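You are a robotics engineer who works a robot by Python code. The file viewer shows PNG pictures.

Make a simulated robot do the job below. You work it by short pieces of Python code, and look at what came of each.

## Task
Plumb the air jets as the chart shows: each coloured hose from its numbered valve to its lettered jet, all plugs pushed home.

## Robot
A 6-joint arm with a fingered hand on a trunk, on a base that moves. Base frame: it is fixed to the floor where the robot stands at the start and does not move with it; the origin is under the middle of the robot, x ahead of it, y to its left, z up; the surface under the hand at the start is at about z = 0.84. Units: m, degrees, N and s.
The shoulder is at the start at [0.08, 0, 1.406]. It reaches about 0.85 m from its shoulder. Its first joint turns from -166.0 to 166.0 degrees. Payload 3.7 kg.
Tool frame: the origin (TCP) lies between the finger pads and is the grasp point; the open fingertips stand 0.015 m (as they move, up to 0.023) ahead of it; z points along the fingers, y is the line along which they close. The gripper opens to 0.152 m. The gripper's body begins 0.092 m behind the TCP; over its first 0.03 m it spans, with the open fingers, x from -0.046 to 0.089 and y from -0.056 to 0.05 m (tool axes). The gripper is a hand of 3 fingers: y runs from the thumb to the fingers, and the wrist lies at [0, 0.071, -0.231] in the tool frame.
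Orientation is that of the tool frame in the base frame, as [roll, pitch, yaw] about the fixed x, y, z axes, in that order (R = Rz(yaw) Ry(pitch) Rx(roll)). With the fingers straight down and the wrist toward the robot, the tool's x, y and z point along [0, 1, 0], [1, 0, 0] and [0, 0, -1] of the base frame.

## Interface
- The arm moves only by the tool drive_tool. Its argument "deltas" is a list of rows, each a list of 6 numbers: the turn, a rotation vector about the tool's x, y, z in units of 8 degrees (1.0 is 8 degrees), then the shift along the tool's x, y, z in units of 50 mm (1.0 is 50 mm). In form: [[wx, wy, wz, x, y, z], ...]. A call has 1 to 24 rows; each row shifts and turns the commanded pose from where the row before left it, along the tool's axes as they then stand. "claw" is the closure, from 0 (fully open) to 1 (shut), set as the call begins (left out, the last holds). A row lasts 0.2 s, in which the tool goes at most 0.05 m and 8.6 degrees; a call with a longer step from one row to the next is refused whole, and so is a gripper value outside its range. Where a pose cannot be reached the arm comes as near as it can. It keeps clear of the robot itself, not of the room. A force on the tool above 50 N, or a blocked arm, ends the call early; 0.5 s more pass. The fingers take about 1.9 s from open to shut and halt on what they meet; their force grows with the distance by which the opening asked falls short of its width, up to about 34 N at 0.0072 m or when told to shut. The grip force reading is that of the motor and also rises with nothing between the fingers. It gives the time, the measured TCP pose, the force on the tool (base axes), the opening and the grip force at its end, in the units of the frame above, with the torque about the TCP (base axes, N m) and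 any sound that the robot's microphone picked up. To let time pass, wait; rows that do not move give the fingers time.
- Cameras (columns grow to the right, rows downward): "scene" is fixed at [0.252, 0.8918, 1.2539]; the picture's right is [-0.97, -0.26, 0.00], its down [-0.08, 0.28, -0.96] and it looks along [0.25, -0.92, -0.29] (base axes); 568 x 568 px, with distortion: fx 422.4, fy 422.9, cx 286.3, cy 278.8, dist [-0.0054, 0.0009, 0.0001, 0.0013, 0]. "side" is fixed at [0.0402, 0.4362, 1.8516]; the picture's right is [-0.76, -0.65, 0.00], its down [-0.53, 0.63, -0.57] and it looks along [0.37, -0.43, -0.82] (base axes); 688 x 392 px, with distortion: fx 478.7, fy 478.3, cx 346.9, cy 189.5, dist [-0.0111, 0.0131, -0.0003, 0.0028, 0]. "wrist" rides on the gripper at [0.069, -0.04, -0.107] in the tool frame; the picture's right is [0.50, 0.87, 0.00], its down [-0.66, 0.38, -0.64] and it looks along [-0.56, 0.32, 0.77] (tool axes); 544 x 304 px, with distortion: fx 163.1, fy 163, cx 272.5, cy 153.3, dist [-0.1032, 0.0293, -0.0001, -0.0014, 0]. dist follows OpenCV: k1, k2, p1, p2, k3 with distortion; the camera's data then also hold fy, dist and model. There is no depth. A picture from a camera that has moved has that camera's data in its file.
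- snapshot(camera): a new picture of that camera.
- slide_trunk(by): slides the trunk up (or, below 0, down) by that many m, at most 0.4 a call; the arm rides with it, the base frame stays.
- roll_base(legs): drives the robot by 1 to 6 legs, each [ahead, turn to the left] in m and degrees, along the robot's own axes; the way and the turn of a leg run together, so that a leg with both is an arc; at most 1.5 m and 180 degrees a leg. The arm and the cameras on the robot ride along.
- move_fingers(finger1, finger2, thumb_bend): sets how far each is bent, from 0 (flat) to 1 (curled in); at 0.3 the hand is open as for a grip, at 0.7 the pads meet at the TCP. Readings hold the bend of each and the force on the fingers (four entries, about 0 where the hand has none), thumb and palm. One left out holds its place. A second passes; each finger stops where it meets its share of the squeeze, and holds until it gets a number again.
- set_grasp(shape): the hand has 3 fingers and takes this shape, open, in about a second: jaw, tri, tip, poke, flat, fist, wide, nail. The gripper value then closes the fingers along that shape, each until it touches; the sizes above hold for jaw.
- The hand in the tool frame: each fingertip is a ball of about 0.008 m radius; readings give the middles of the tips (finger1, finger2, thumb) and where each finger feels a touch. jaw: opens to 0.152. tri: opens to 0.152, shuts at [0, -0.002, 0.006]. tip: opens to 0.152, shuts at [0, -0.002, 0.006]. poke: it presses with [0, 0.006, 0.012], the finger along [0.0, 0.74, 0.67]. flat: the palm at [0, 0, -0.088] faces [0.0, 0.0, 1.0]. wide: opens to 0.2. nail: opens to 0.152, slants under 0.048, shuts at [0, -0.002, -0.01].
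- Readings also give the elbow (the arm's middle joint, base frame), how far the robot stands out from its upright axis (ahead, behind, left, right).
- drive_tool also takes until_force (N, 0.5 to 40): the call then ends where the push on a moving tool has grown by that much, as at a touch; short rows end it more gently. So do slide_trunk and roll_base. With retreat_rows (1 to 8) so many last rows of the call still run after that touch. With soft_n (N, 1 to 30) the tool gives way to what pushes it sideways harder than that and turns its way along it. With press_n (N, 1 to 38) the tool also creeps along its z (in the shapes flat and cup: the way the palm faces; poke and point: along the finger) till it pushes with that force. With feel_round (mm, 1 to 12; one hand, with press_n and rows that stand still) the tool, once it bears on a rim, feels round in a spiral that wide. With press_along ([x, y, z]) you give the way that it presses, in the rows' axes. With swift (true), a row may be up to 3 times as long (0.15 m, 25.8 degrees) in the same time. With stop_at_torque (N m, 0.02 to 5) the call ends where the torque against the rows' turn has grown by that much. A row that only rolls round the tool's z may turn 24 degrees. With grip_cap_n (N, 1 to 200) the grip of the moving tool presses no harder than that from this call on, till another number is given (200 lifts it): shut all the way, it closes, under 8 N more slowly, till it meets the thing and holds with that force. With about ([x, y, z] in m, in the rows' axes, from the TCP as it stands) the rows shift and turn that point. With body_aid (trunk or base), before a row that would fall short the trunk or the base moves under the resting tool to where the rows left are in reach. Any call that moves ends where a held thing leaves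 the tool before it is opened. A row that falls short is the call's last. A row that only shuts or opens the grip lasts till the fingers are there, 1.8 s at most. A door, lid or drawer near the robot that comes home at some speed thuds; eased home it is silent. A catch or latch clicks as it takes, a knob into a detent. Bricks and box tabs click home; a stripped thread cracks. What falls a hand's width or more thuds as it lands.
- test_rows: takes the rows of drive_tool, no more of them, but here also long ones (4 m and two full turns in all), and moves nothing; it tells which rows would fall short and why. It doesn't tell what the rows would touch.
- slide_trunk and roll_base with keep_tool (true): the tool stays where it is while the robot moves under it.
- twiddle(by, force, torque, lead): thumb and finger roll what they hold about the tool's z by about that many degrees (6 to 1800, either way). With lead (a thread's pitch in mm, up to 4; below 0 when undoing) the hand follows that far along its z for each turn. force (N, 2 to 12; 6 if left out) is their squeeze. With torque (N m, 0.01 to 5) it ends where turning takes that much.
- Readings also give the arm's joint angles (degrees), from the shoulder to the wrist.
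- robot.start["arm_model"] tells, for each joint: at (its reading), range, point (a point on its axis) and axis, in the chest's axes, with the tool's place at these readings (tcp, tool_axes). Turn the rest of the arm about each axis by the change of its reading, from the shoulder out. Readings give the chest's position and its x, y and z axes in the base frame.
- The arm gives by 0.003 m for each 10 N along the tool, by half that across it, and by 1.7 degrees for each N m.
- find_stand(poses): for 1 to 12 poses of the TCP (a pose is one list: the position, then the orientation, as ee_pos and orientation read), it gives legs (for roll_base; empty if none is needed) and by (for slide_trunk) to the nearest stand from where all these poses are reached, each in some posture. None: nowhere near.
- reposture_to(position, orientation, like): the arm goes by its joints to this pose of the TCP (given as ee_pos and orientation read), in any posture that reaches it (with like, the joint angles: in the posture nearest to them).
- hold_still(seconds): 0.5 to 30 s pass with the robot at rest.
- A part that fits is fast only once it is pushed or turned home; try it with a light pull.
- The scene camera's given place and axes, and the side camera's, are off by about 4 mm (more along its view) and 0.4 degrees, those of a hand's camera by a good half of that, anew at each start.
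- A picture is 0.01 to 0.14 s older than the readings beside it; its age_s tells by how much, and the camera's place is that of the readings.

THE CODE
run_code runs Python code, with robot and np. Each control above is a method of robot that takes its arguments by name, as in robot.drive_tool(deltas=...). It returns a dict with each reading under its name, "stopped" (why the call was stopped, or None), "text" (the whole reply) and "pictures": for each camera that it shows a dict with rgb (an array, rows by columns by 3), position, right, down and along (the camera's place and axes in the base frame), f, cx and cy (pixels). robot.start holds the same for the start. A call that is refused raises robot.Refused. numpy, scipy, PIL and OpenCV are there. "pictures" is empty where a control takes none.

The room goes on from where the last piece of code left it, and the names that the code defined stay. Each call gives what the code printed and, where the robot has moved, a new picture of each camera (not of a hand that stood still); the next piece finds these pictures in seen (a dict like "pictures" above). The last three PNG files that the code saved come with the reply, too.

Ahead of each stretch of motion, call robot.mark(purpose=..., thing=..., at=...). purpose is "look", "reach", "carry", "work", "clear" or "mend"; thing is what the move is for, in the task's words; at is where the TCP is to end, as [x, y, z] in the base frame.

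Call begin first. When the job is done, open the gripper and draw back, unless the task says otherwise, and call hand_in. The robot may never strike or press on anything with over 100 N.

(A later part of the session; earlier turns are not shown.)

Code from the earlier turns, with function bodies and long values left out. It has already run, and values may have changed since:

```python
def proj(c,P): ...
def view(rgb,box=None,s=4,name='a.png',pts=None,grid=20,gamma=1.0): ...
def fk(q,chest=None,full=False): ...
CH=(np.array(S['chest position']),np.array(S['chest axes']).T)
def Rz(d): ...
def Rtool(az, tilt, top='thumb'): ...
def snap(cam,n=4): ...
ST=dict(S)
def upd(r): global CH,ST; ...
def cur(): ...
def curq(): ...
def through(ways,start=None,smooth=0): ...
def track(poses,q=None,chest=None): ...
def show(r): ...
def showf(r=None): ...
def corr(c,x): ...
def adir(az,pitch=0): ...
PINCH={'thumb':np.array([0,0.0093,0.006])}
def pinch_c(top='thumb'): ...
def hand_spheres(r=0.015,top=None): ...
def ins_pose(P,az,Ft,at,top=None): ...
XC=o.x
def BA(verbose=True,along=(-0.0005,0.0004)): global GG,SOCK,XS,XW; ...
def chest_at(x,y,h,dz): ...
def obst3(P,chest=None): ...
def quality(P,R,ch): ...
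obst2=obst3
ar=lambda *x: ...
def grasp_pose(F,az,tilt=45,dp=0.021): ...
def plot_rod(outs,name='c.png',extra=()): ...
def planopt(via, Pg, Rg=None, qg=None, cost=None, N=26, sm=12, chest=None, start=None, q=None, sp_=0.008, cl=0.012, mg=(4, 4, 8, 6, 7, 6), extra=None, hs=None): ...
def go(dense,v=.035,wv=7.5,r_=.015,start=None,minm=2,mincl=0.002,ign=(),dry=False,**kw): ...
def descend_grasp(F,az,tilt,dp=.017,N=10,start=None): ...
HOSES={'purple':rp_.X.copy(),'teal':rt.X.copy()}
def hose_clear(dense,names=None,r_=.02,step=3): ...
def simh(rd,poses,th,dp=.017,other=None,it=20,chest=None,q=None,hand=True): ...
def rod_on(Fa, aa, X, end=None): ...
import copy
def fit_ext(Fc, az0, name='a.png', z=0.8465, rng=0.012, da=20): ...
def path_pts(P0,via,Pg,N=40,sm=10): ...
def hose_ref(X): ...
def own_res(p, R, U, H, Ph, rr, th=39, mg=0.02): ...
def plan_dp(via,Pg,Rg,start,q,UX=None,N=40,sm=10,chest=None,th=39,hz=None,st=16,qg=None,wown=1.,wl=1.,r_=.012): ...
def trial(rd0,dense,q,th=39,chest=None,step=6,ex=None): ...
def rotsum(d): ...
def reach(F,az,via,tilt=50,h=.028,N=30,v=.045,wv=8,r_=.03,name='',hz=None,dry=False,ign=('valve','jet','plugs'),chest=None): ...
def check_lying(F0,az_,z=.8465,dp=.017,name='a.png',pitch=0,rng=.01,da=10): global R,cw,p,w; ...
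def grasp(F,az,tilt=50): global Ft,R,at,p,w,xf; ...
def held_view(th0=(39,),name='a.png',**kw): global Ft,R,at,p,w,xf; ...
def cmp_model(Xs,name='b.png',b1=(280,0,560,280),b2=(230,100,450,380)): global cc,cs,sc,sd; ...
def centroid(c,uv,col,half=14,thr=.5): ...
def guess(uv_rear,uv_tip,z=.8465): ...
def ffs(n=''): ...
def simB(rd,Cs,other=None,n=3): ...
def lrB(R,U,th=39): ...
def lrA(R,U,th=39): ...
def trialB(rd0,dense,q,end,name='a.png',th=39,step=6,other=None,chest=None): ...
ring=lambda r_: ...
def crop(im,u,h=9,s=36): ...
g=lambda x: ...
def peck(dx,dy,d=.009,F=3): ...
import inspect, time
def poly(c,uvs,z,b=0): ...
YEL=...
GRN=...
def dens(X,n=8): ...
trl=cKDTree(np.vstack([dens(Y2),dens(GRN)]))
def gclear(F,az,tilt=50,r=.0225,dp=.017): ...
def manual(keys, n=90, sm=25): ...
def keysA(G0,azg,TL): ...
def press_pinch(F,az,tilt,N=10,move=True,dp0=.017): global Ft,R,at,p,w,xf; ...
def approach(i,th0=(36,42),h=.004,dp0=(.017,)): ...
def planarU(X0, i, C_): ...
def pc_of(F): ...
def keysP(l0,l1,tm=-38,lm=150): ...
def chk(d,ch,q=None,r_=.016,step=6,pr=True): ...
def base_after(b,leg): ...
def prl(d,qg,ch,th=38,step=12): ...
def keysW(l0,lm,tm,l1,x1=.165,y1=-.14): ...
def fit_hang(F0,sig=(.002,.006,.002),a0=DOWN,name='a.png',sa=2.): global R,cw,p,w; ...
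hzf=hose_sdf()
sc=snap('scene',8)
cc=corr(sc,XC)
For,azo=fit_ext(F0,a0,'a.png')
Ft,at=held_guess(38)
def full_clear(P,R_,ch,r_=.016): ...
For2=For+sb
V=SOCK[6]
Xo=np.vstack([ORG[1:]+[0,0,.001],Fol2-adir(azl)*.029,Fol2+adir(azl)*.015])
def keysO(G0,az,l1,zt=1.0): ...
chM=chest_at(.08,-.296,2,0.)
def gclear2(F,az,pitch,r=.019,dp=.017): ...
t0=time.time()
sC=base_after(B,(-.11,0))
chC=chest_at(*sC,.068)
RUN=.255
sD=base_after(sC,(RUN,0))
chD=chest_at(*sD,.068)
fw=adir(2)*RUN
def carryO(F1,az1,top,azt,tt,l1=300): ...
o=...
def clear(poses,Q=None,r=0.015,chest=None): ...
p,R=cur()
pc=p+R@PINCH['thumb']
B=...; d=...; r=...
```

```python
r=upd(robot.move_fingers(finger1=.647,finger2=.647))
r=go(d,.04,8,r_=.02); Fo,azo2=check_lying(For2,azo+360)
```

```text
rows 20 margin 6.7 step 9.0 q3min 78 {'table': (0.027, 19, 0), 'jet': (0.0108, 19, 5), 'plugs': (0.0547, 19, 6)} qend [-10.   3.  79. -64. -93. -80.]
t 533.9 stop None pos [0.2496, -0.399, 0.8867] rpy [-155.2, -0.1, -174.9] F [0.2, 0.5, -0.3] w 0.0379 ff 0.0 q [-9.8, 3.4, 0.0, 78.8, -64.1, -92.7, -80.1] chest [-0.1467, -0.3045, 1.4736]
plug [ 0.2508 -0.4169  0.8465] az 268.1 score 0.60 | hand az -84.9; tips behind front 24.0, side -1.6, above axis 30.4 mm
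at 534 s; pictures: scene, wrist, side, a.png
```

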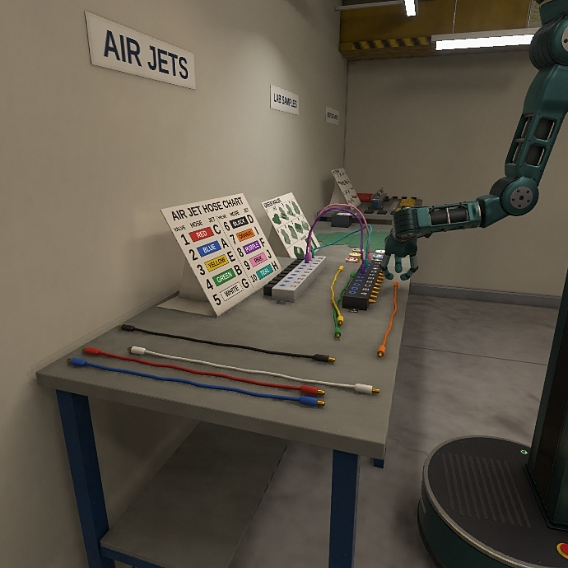

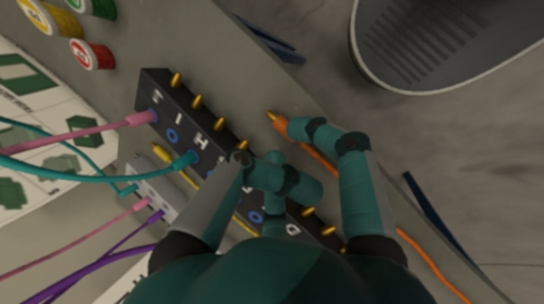

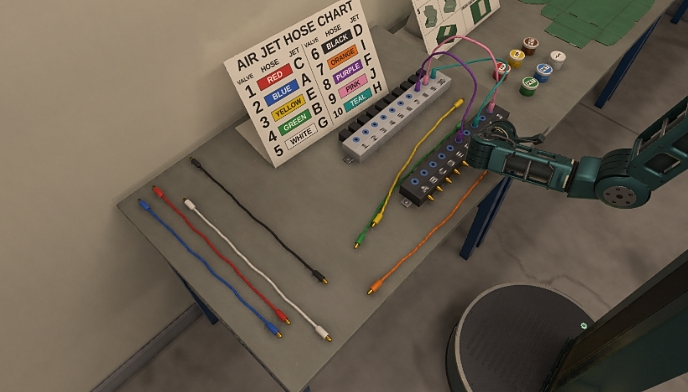

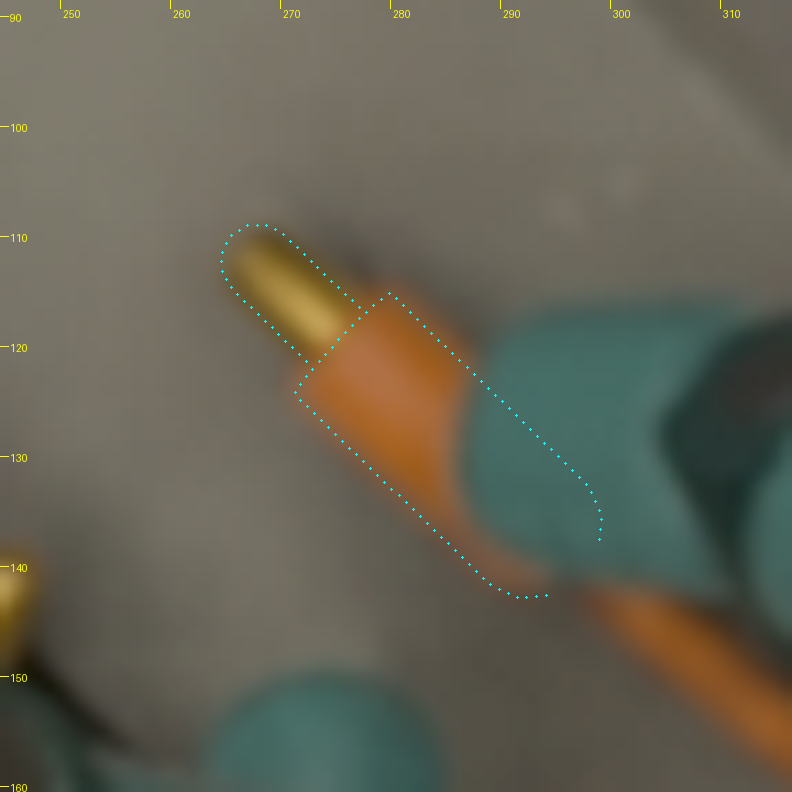

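```python
print(full_clear(*grasp_pose(Fo,273,20,.014),CH,.019))
r=descend_grasp(Fo,273,20,dp=.014,N=6,start=(p,R))
Fo2,azo3=check_lying(Fo,azo2,rng=.004,name='b.png'); pc=p+R@pinch_c(); dp=(Fo2-pc)@adir(azo3); side=(pc-Fo2)@np.cross([0,0,1],adir(azo3))
if .008<dp<.022 and abs(side)<.004 and pc[2]<.853:
    r=upd(robot.move_fingers(finger1=1,finger2=1)); showf()
    if min(ST['finger forces'][:2])>3:
        Fn=ar(.236,-.505,.8465); azn=281
        p,R=cur(); Fl=R.T@(Fo2-p); R2=Rz(azn-273)@R; P2=Fn-R2@Fl; P2[2]=p[2]; up=ar(0,0,.0035)
        robot.mark(purpose='carry',thing='orange right plug clear of the nozzles',at=[float(v) for v in P2])
        d=through([(p+up+(P2-p)*.05,R),(P2+up,R2),(P2+[0,0,.0008],R2)],smooth=2)
        r=go(d,.015,4,r_=.016,ign=('table','jet')); showf()
        r=upd(robot.move_fingers(finger1=.648,finger2=.648)); showf()
        Fq,azq=check_lying(Fn,azn,rng=.008)
```

```text
(27, [-5, 5, 73, -60, -88, -78], {'table': -0.003, 'jet': -0.001}, 'hose: hand 0.053 arm 0.142')
rows 4 margin 23.1 step 2.4 q3min 74 {'table': (0.002, 3, 0), 'jet': (0.0027, 3, 5), 'plugs': (0.0494, 3, 6)} qend [ -5.   4.  75. -60. -88. -79.]
t 535.5 stop None pos [0.2525, -0.4069, 0.8603] rpy [-159.6, 0.1, -176.8] F [1.1, 0.4, 0.3] w 0.038 ff 0.2 q [-5.6, 4.8, 0.0, 73.8, -60.1, -88.1, -77.8] chest [-0.1471, -0.3039, 1.4758]
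t 536.8 stop None pos [0.2531, -0.4058, 0.8597] rpy [-159.6, 0.4, -176.7] F [-0.7, 0.8, 8.0] w 0.0383 ff 4.1 q [-5.7, 4.9, 0.0, 73.3, -60.2, -87.9, -77.4] chest [-0.1485, -0.3047, 1.476]
bend [0.64, 0.64, 0.99] forces [4.6, 3.2, 0.0, 0.1, 0.1, 0.0] tips [[0.0155, 0.0088, 0.0064], [-0.0151, 0.0083, 0.0074], [-0.0007, 0.03, -0.0402]] {'touch': [[0.0127, 0.0129, 0.016], [-0.0137, 0.0133, 0.0157], None]}
plug [ 0.2508 -0.4163  0.8465] az 271.7 score 0.61 | hand az -86.9; tips behind front 15.6, side 1.2, above axis 3.8 mm
bend [0.67, 0.67, 1.0] forces [9.6, 9.9, 0.0, 0.1, 0.0, 0.0] tips [[0.0125, 0.0065, 0.0053], [-0.0123, 0.0064, 0.0068], [-0.0002, 0.0295, -0.0401]] {'touch': [[0.0065, 0.0062, 0.0064], [-0.0073, 0.0081, 0.0077], None]}
rows 8 margin 27.8 step 3.6 q3min 74 {'table': (0.0002, 7, 0), 'jet': (-0.0004, 0, 5), 'plugs': (0.0463, 0, 6)} qend [ 12.  -1.  81. -62. -66. -91.]
t 539.7 stop None pos [0.2351, -0.495, 0.8587] rpy [-160.0, -0.1, -169.0] F [-0.1, -1.0, 0.6] w 0.0369 ff 9.6 q [12.3, -1.1, 0.0, 80.6, -61.7, -66.3, -91.3] chest [-0.1465, -0.3043, 1.4736]
bend [0.68, 0.67, 1.0] forces [9.2, 9.3, 0.1, 0.1, 0.1, 0.0] tips [[0.0125, 0.0065, 0.0053], [-0.0129, 0.007, 0.0061], [-0.0003, 0.0295, -0.0401]] {'touch': [[0.0066, 0.007, 0.0062], [-0.0067, 0.0085, 0.0089], None]}
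bend [0.65, 0.68, 1.0] forces [2.1, 4.9, 0.0, 0.0, 0.1, 0.1] tips [[0.0164, 0.0093, 0.0055], [-0.0109, 0.0054, 0.0066], [-0.0001, 0.0288, -0.0392]] {'touch': [[0.0098, 0.0098, 0.0095], [-0.006, 0.0094, 0.0135], None]}
plug [ 0.2312 -0.508   0.8465] az 268.1 score 0.64 | hand az -79.0; tips behind front 16.1, side 0.1, above axis 4.6 mm
at 541 s; pictures: scene, wrist, side, b.png, a.png
```

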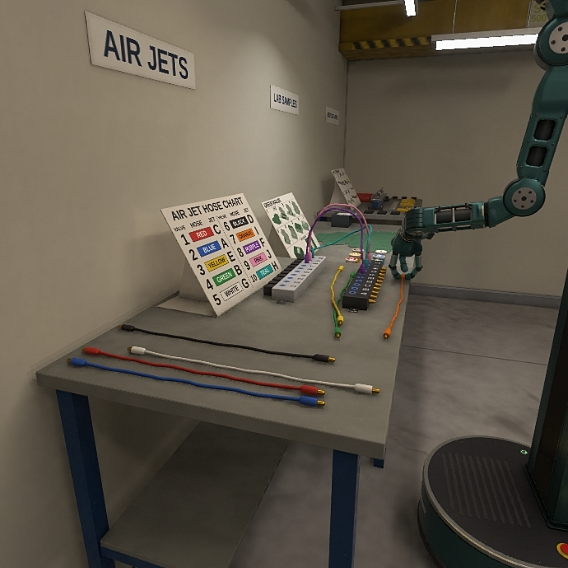

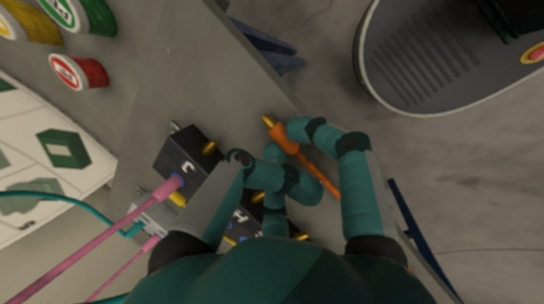

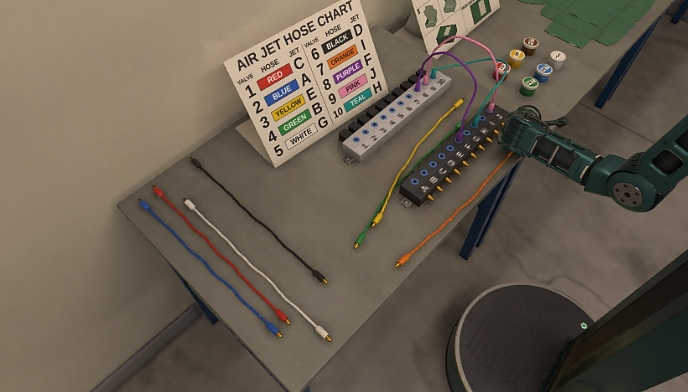

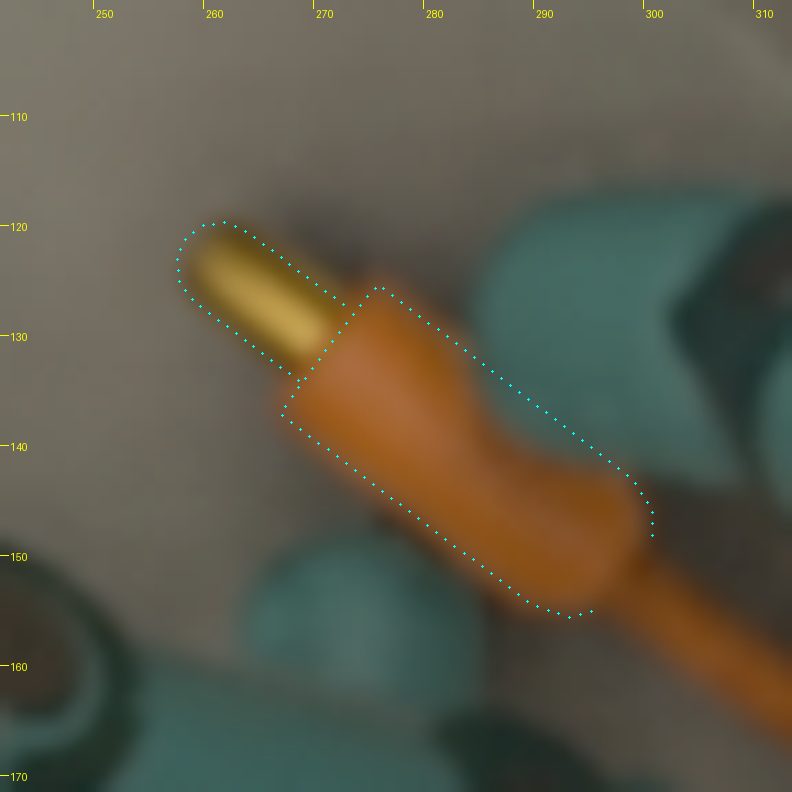

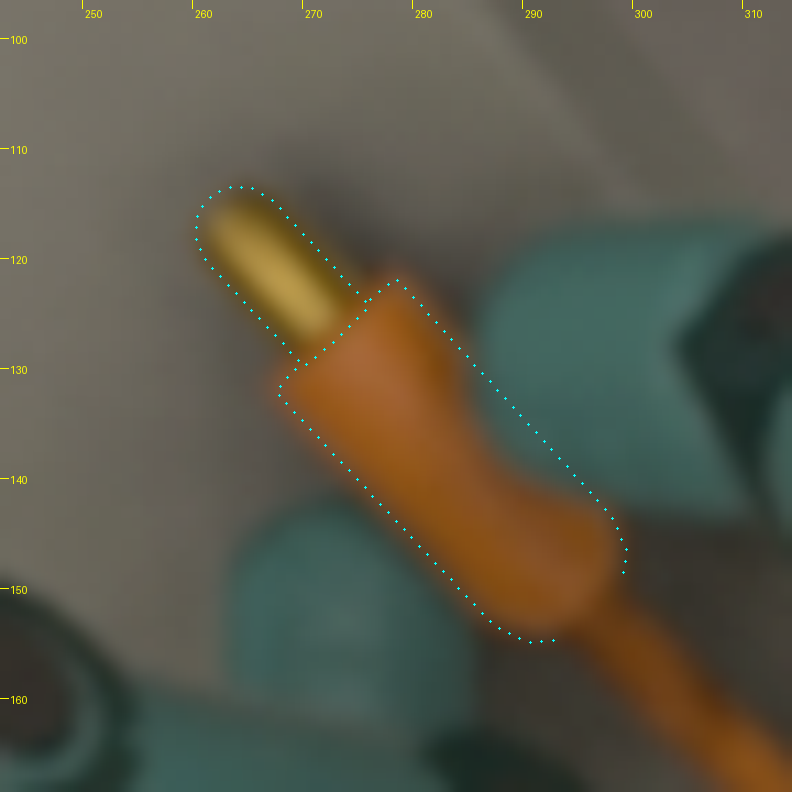

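```python
r=upd(robot.move_fingers(finger1=.645,finger2=.64)); showf()
if ST['bend'][1]<.66:
    Fq,azq=check_lying(Fq,azq,rng=.006,name='b.png'); azg=270.5; Pg,Rg=grasp_pose(Fq,azg,50,.017); print(full_clear(Pg,Rg,CH,.019))
    robot.mark(purpose='reach',thing='orange right plug',at=[float(v) for v in Pg])
    p,R=cur(); pc=p+R@PINCH['thumb']; G0=Fq-adir(azg)*.017
    dd=manual([(pc,281,20),(pc+[0,0,.005],279,23),(G0+[0,0,.008],273,40),(G0+[0,0,.008],azg,50)],30,4); dd[0]=(p,R)
    r=go(dd,.02,6,r_=.019,ign=('table',)); showf(); Fq,azq=check_lying(Fq,azq,rng=.006)
```

```text
bend [0.64, 0.66, 1.0] forces [1.2, 1.7, 0.0, 0.0, 0.0, 0.0] tips [[0.0165, 0.01, 0.0058], [-0.0146, 0.0083, 0.0059], [-0.0001, 0.0288, -0.0392]] {'touch': [[0.0134, 0.0133, 0.0147], [-0.0099, 0.0102, 0.0158], None]}
at 542 s; pictures: scene, wrist, side
```

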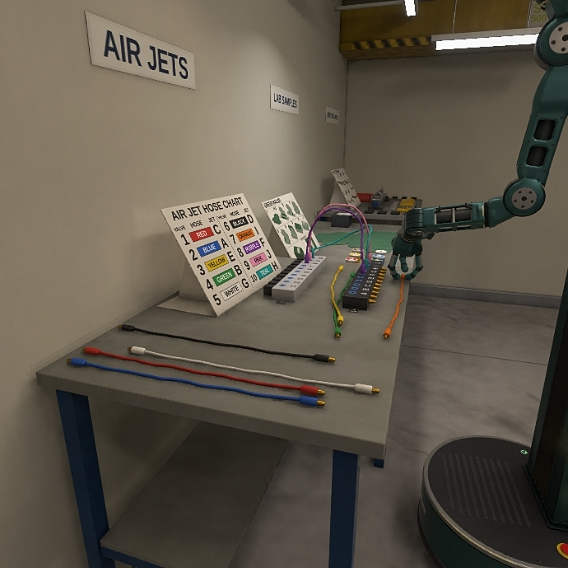

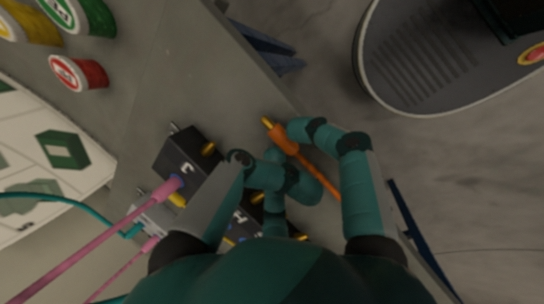

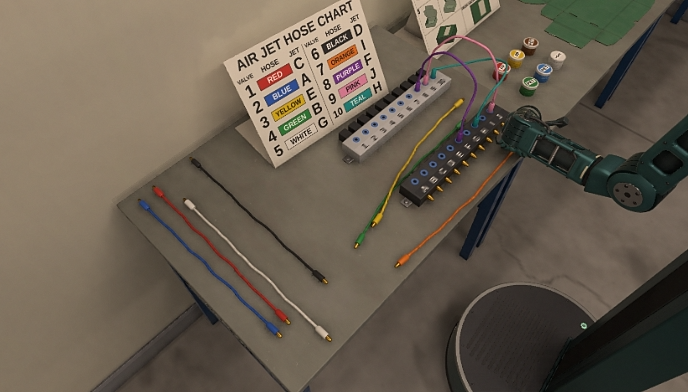

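```python
Fq,azq=check_lying(Fq,azq,rng=.006,name='b.png'); azg=270.5; Pg,Rg=grasp_pose(Fq,azg,50,.017); print(full_clear(Pg,Rg,CH,.019))
robot.mark(purpose='reach',thing='orange right plug',at=[float(v) for v in Pg])
p,R=cur(); pc=p+R@PINCH['thumb']; G0=Fq-adir(azg)*.017
dd=manual([(pc,281,20),(pc+[0,0,.005],279,23),(G0+[0,0,.008],273,40),(G0+[0,0,.008],azg,50)],30,4); dd[0]=(p,R)
r=go(dd,.02,6,r_=.019,ign=('table',),mincl=0); showf(); Fq,azq=check_lying(Fq,azq,rng=.006)
```

```text
plug [ 0.2347 -0.5063  0.8465] az 270.3 score 0.64 | hand az -79.0; tips behind front 17.4, side -2.7, above axis 3.6 mm
(3, [-5, 20, 23, -85, -94, -43], {'table': -0.004, 'jet': -0.005}, 'hose: hand 0.062 arm 0.129')
rows 7 margin 20.2 step 12.2 q3min 33 {'table': (0.0027, 0, 4), 'jet': (-0.003, 6, 6), 'plugs': (0.0577, 6, 6)} qend [ -5.  16.  33. -86. -95. -49.]
NOT DRIVEN {'jet': (-0.003, 6, 6)}
bend [0.64, 0.66, 1.0] forces [1.2, 1.7, 0.0, 0.0, 0.0, 0.0] tips [[0.0165, 0.01, 0.0058], [-0.0146, 0.0083, 0.0059], [-0.0001, 0.0288, -0.0392]] {'touch': [[0.0134, 0.0133, 0.0147], [-0.0099, 0.0102, 0.0158], None]}
plug [ 0.2347 -0.5063  0.8465] az 270.4 score 0.64 | hand az -79.0; tips behind front 17.4, side -2.7, above axis 3.6 mm
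at 543 s; pictures: b.png, a.png
```

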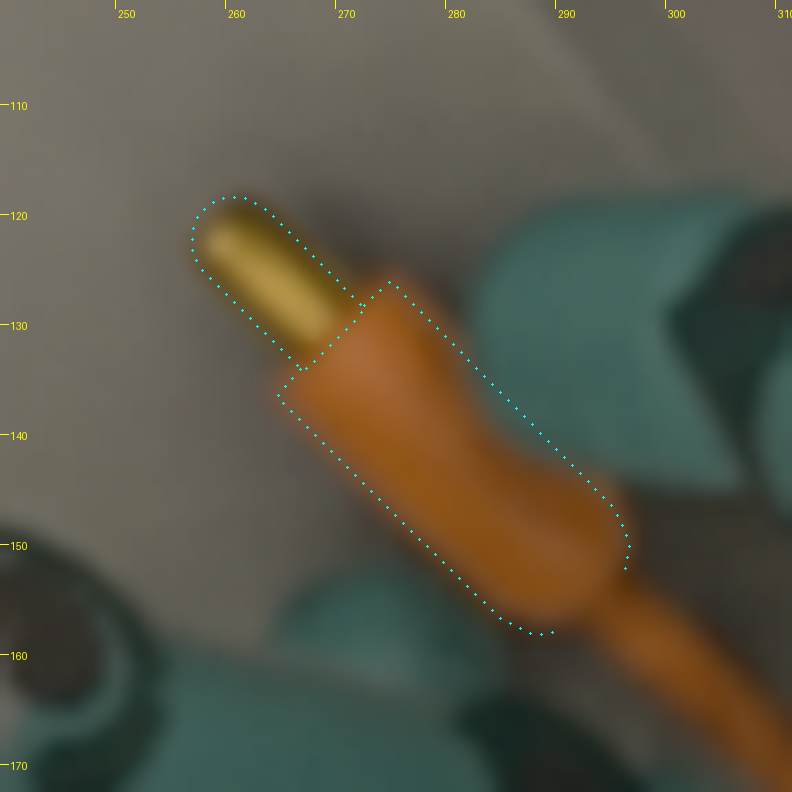

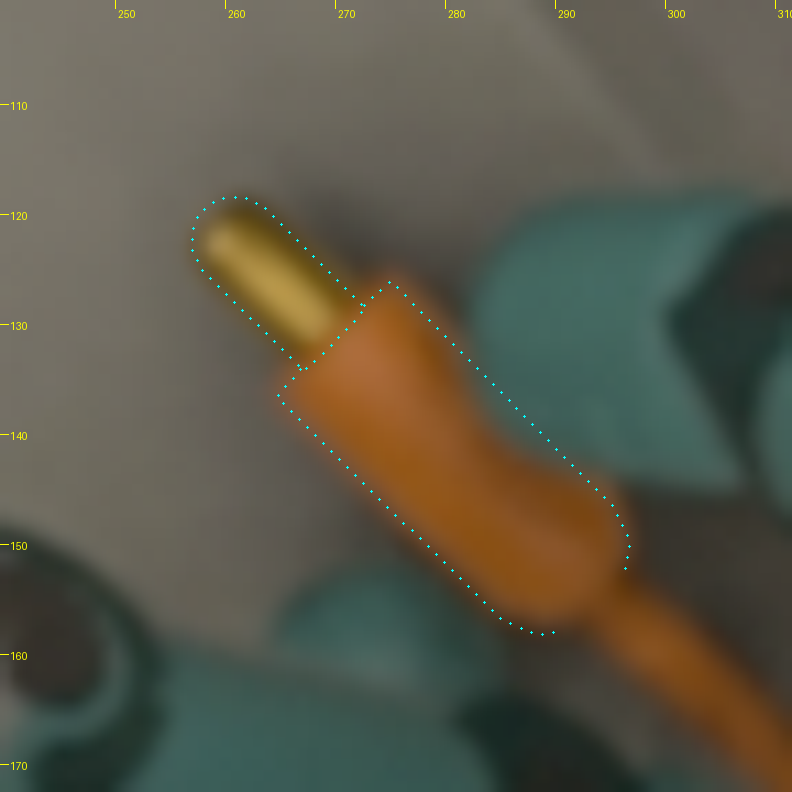

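```python
azg=275; Fq2=Fq+[-.005,0,0]; Pg,Rg=grasp_pose(Fq2,azg,49,.017); print(full_clear(Pg,Rg,CH,.019))
p,R=cur(); pc=p+R@PINCH['thumb']; G0=Fq2-adir(azg)*.017
dd=manual([(pc,281,20),(pc+[-.002,0,.003],280,23),(G0+[-.001,0,.006],277,38),(G0+[0,0,.007],azg,49)],30,4); dd[0]=(p,R)
r=go(dd,.02,6,r_=.019,ign=('table',),mincl=0); showf(); Fq,azq=check_lying(Fq2,azq,rng=.006)
```

```text
(21, [-5, 10, 41, -88, -91, -51], {'table': -0.004, 'jet': 0.005}, 'hose: hand 0.072 arm 0.145')
rows 6 margin 24.0 step 10.3 q3min 45 {'table': (0.0018, 0, 4), 'jet': (0.0061, 5, 6)} qend [ -5.   9.  46. -88. -91. -54.]
t 544.1 stop stopped in row 5: the held thing left the tool; the commanded pose is now the measured one pos [0.2275, -0.4927, 0.8622] rpy [-145.6, 0.2, -172.2] F [-1.0, 0.4, 1.1] w 0.038 ff 0.0 q [2.6, 0.0, 0.0, 70.0, -78.1, -77.0, -72.4] chest [-0.1472, -0.3068, 1.4747]
bend [0.64, 0.64, 1.0] forces [0.1, 0.1, 0.0, 0.0, 0.1, 0.0] tips [[0.0175, 0.0091, 0.0067], [-0.0178, 0.0101, 0.0075], [-0.0004, 0.0298, -0.0401]] {}
plug [ 0.2246 -0.5089  0.8465] az 266.4 score 0.65 | hand az -82.3; tips behind front 19.9, side 1.9, above axis 4.1 mm
at 544 s; pictures: scene, wrist, side, a.png
```

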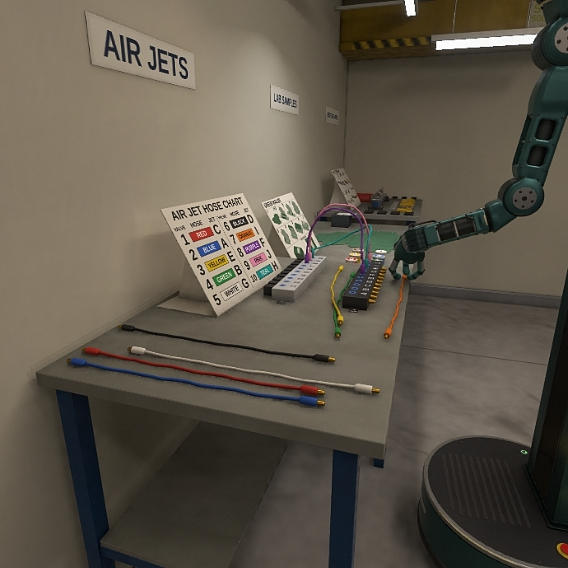

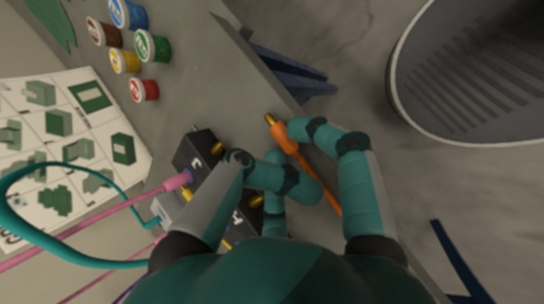

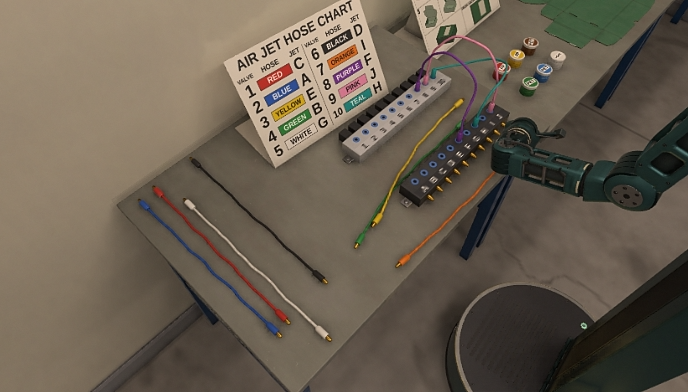

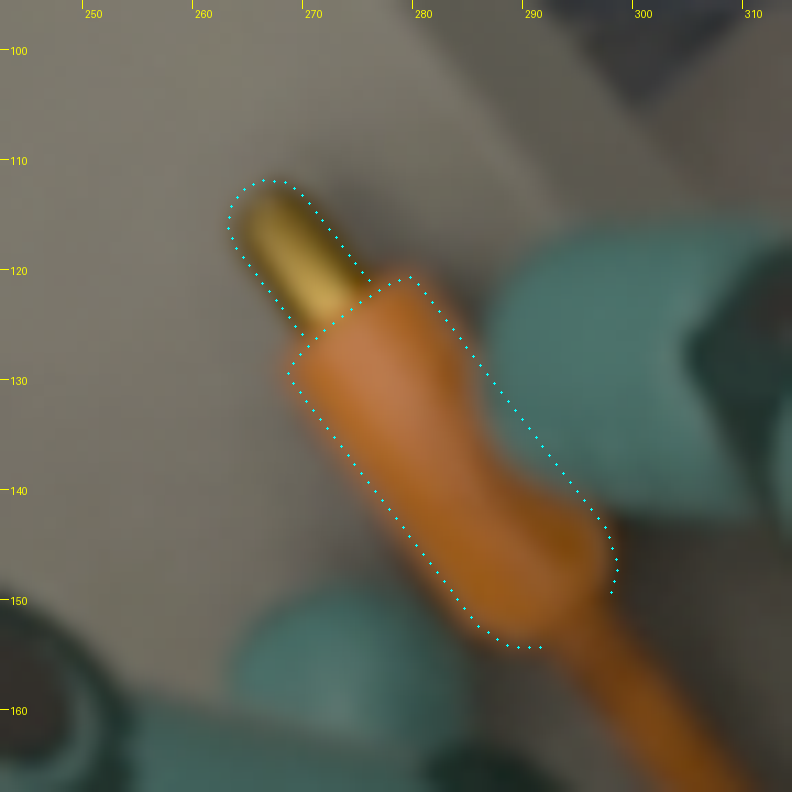

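```python
azg=270.5; G0=Fq-adir(azq)*.018+[.001,0,0]; Rg=Rtool(azg,49); Pg=G0-Rg@PINCH['thumb']; print(full_clear(Pg,Rg,CH,.019))
p,R=cur(); pc=p+R@PINCH['thumb']
dd=manual([(pc,277.7,34.4),(G0+[0,0,.0075],azg,49)],20,0); dd[0]=(p,R)
r=go(dd,.02,6,r_=.019,ign=('table',),mincl=0); r=upd(robot.move_fingers(finger1=.652,finger2=.652)); showf(); Fq,azq=check_lying(Fq,azq,rng=.006)
```

```text
(15, [-5, 14, 35, -85, -94, -49], {'table': -0.004, 'jet': 0.003}, 'hose: hand 0.069 arm 0.133')
rows 4 margin 20.8 step 10.9 q3min 40 {'table': (0.0024, 0, 4), 'jet': (0.0039, 3, 6)} qend [ -5.  12.  41. -86. -94. -53.]
t 545.3 stop None pos [0.2281, -0.4907, 0.8651] rpy [-130.7, 0.2, -179.8] F [-0.5, 0.6, 0.3] w 0.0379 ff 0.1 q [-4.5, 12.9, 0.0, 39.1, -85.6, -94.5, -51.5] chest [-0.1461, -0.3047, 1.4755]
bend [0.65, 0.65, 0.99] forces [0.0, 0.0, 0.1, 0.1, 0.0, 0.1] tips [[0.0156, 0.0086, 0.0058], [-0.0148, 0.0089, 0.0065], [-0.0004, 0.0298, -0.0401]] {}
plug [ 0.2253 -0.5094  0.8465] az 265.7 score 0.62 | hand az -90.0; tips behind front 20.3, side 0.4, above axis 7.6 mm
at 546 s; pictures: scene, wrist, side, a.png
```

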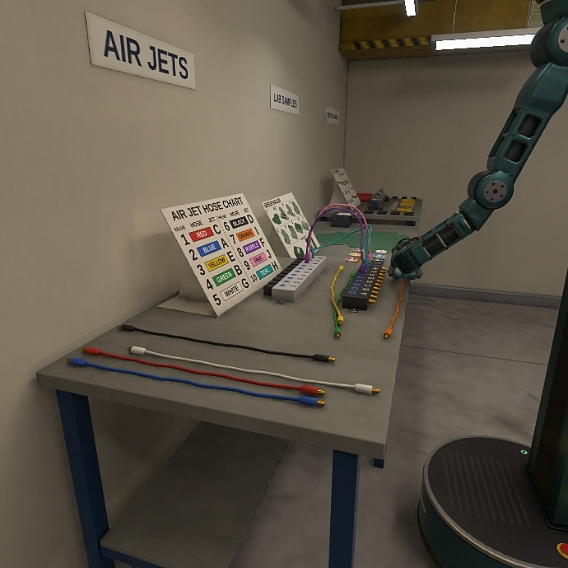

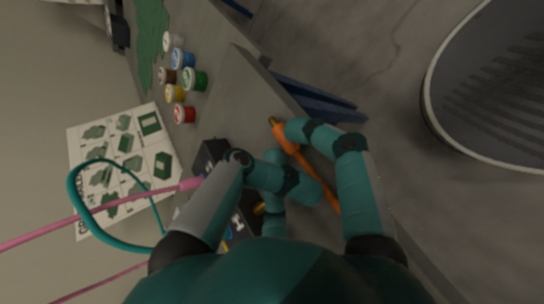

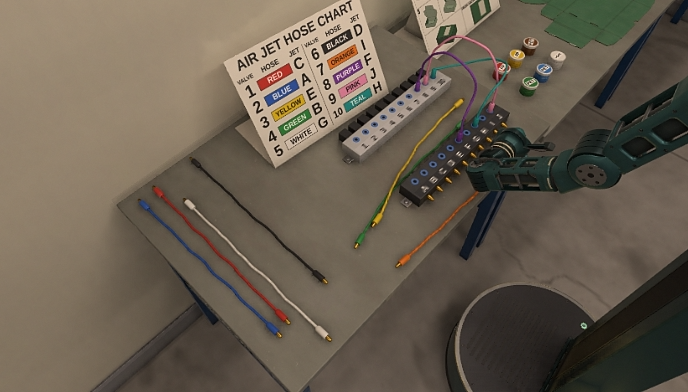

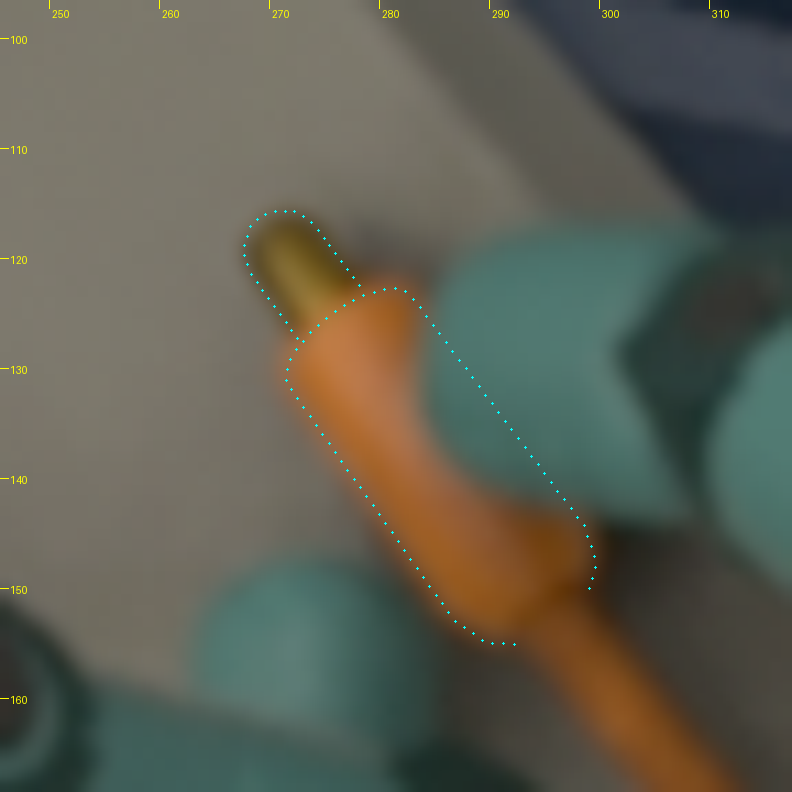

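```python
r=press_pinch(Fq+[.0008,0,0],269.5,49,N=9,dp0=.0165)
```

```text
t 548.1 stop None pos [0.2263, -0.4903, 0.8581] rpy [-130.5, 0.1, 179.5] F [-1.6, -0.3, 11.4] w 0.0375 ff 6.3 q [-4.2, 15.7, 0.0, 32.2, -85.2, -94.6, -47.5] chest [-0.1477, -0.3036, 1.4754]
bend [0.66, 0.66, 1.0] forces [7.1, 4.7, 0.0, 0.1, 0.0, 0.0] tips [[0.0145, 0.0072, 0.0059], [-0.0153, 0.0089, 0.0053], [-0.0004, 0.0298, -0.0401]] {'touch': [[0.0162, 0.0153, 0.0109], [-0.0174, 0.015, 0.0103], None]}
plug [ 0.2272 -0.5082  0.8465] az 269.1 score 0.61 | hand az -90.6; tips behind front 18.6, side -0.8, above axis 2.9 mm
bend [0.68, 0.67, 1.0] forces [16.3, 17.5, 0.1, 0.0, 0.1, 0.0] tips [[0.0122, 0.0073, 0.0054], [-0.0119, 0.0072, 0.005], [-0.0004, 0.0298, -0.0401]] {'touch': [[0.008, 0.0081, 0.0063], [-0.0084, 0.0089, 0.0059], None]}
[38.3 18.3 -0.2 -1.1 -0.1] 0.61
at 549 s; pictures: scene, wrist, side, b.png, a.png
```

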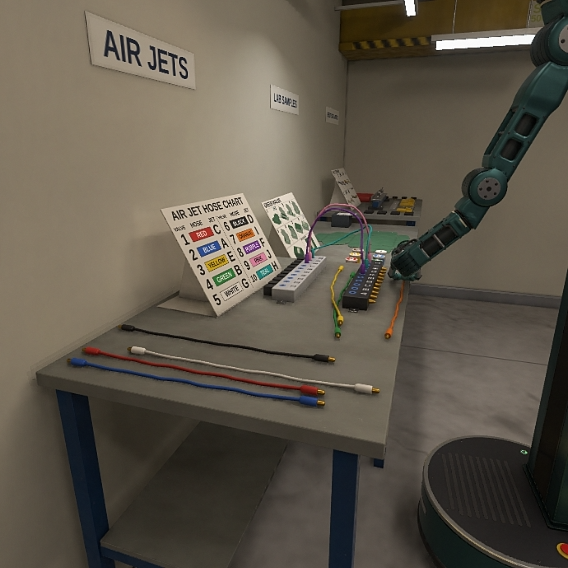

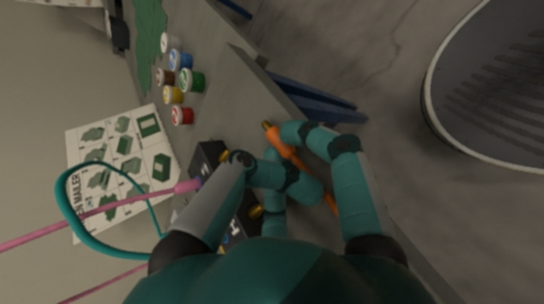

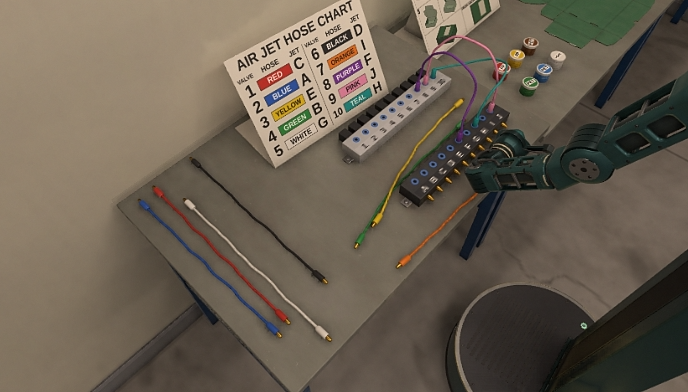

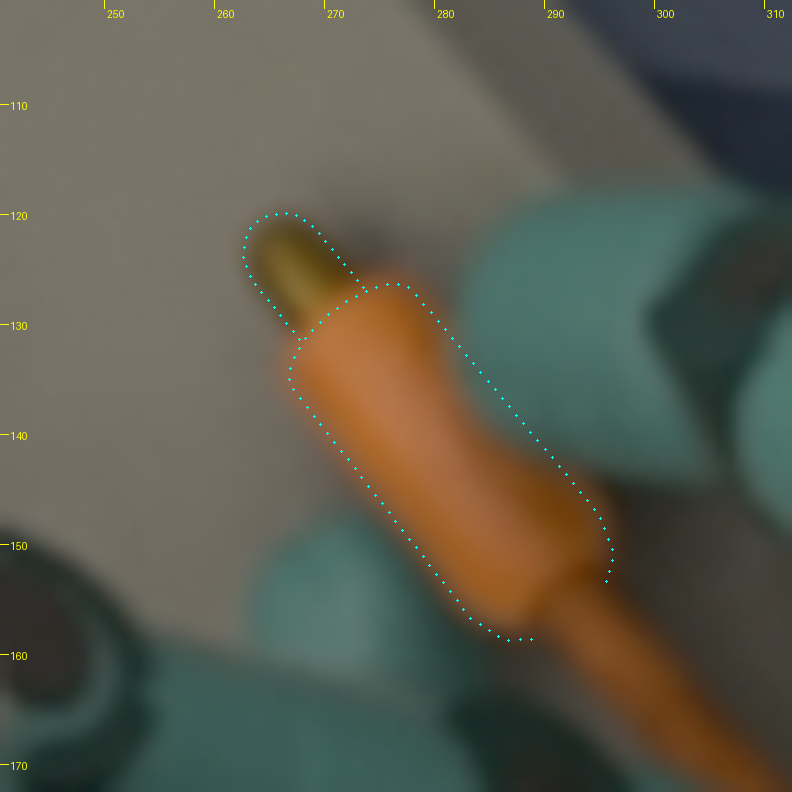

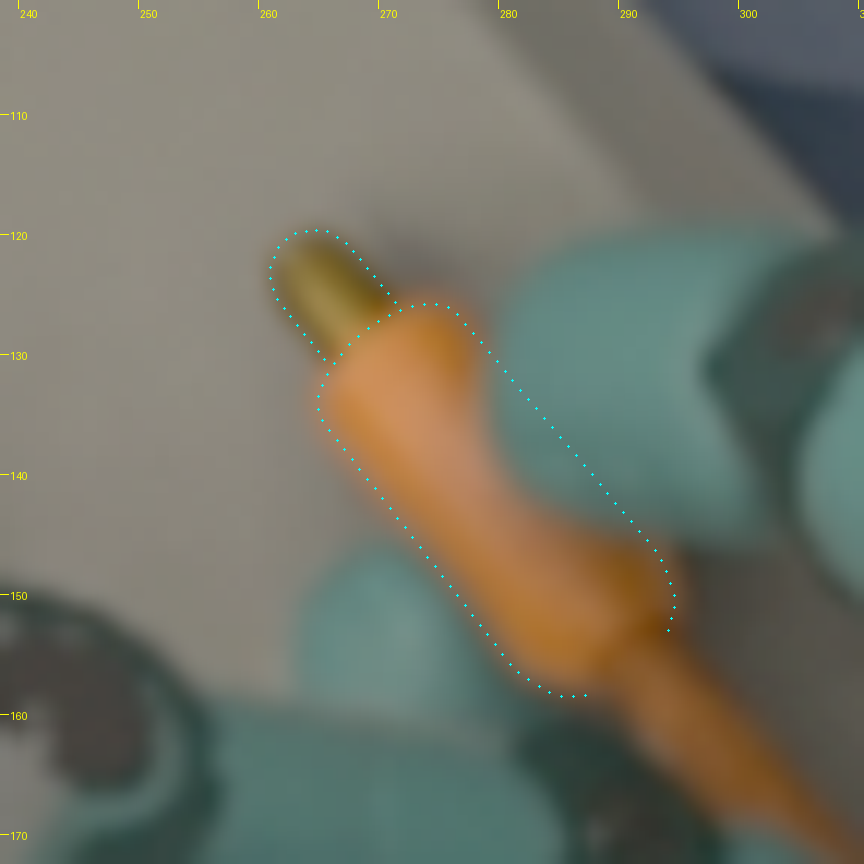

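```python
sd=snap('side',6); sc=snap('scene',6); cs=corr(sd,XS); cc=corr(sc,XC); cc['cx']+=1
F0,a0=guess((408,256),(396.5,268)); Fol,azl=fit_ext(F0,a0,'b.png')
p,R=cur(); Fh=p+R@Ft; Fh[2]=.8465; G0=p+R@PINCH['thumb']
Xo=np.vstack([np.linspace([.228,-.46,.844],Fol-adir(azl)*.035,8),Fol+adir(azl)*.015]); ro0=rod_on(Fh,adir(269.5),Xo); print(np.linalg.norm(np.diff(ro0.X,axis=0),axis=1).sum())
RUN=.272; sD=base_after(B,(RUN,0)); chD=chest_at(*sD,.068); fw=adir(2)*RUN; LO=313
Pi,Ri=ins_pose(V+[0,0,.0145+.02],LO,Ft,at); Gi=Pi+Ri@PINCH['thumb']; thf=-np.degrees(np.arctan2(-at[1],at[2])); print(full_clear(*ins_pose(V-[0,0,.006],LO,Ft,at),chD))
def carryO(top,azt,tt,ymid):
    dA=manual([(G0,269.5,49),(G0+[0,0,.06],269,49),(ar(.232,ymid,1.03),269,49),(ar(.25,(ymid+top[1])/2-.01,top[2]),274,tt),(top,azt,tt)],50,8)
    dB=[(dA[-1][0]+fw*t,dA[-1][1]) for t in np.linspace(0,1,25)]
    dC=manual([(top+fw,azt,tt),(ar(.565,-.40,1.07),308,25),(ar(.567,-.425,1.0),311,-5),(Gi+[.003,.003,.025],LO,-30),(Gi,LO,thf)],60,8)
    return dA,dB,dC
for top,azt,tt,ym in ((ar(.275,-.39,1.12),289,48,-.49),(ar(.275,-.39,1.135),289,50,-.53),(ar(.275,-.39,1.15),288,52,-.56)):
    dA,dB,dC=carryO(top,azt,tt,ym); qa2=track(dA)[-1]; print(chk(dA,CH,curq(),pr=False),chk(dC,chD,qa2,pr=False))
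    hp,hr=hand_spheres(.016); print([round(float((hzf(hp@R_.T+P)-hr).min()),3) for P,R_ in (dA+dB+dC)[30::8]])
    o=simh(copy.deepcopy(ro0),dA+dB+dC,38,hand=False)
    X=o[-1][2]; a=X[-1]-X[-3]; a/=np.linalg.norm(a); azq=np.degrees(np.arctan2(a[1],a[0])); pt=np.degrees(np.arcsin(a[2])); Ftl=X[-1]-a*.015
    print('->',np.round(Ftl,3),round(azq),round(pt),gclear2(Ftl,azq,pt),[(round(x[3]),round(x[4])) for x in o[::8]+[o[-1]]])
plot_rod(o[::10]+[o[-1]],'a.png',extra=list(HOSES.values())+[YEL,GRN])
```

```text
[ 0.263  -0.0202  0.8465] 80.0 0.87
0.5196608711542607
(11, [30, 35, 40, -2, -74, -161], {'valve': 0.002, 'plugs': 0.007}, 'hose: hand 0.006 arm 0.057')
(np.float64(16.3), 6, 32, {'table': (-0.0027, 0, 0), 'jet': (0.0036, 0, 6)}) (np.float64(10.9), 4, 57, {'valve': (0.0428, 59, 0), 'plugs': (0.0148, 59, 0)})
[0.099, 0.118, 0.119, 0.09, 0.059, 0.068, 0.08, 0.065, 0.052, 0.032, 0.013, -0.002, -0.003, 0.005]
-> [ 0.305 -0.105  0.847] 127 -15 {'valve': 0.1346, 'jet': 0.0043, 'hoses': 0.0186} [(3, -1), (8, -1), (10, -1), (12, 0), (13, -1), (14, -1), (14, 2), (14, 3), (14, 1), (15, 3), (15, 2), (16, 1), (18, 0), (19, 0), (21, 0), (22, -1), (23, -2), (23, -3)]
(np.float64(19.2), 7, 32, {'table': (-0.0027, 0, 0), 'jet': (0.0036, 0, 6)}) (np.float64(10.9), 4, 57, {'valve': (0.0428, 59, 0), 'plugs': (0.0148, 59, 0)})
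[0.112, 0.13, 0.128, 0.101, 0.073, 0.078, 0.087, 0.069, 0.053, 0.033, 0.014, -0.001, -0.003, 0.005]
-> [ 0.293 -0.118  0.847] 141 -13 {'valve': 0.1379, 'jet': -0.002, 'hoses': 0.0226} [(3, -1), (8, -1), (10, -1), (12, 0), (13, -1), (14, 0), (14, 4), (13, 5), (14, 0), (15, 3), (15, 2), (16, 1), (16, 0), (17, -1), (19, -1), (21, -2), (23, -4), (23, -4)]
(np.float64(19.4), 8, 32, {'table': (-0.0027, 0, 0), 'jet': (0.0036, 0, 6)}) (np.float64(10.9), 4, 57, {'valve': (0.0428, 59, 0), 'plugs': (0.0148, 59, 0)})
[0.111, 0.141, 0.137, 0.113, 0.085, 0.09, 0.096, 0.074, 0.056, 0.035, 0.015, -0.001, -0.003, 0.005]
-> [ 0.29  -0.137  0.848] 146 -16 {'valve': 0.1405, 'jet': -0.0033, 'hoses': 0.0297} [(3, -1), (8, -1), (10, 0), (12, 0), (14, 0), (14, 0), (14, 4), (13, 6), (15, 0), (15, 4), (15, 2), (14, 0), (12, -2), (13, -2), (15, -2), (16, -2), (18, -3), (19, -4)]
at 549 s; pictures: b.png, a.png
```

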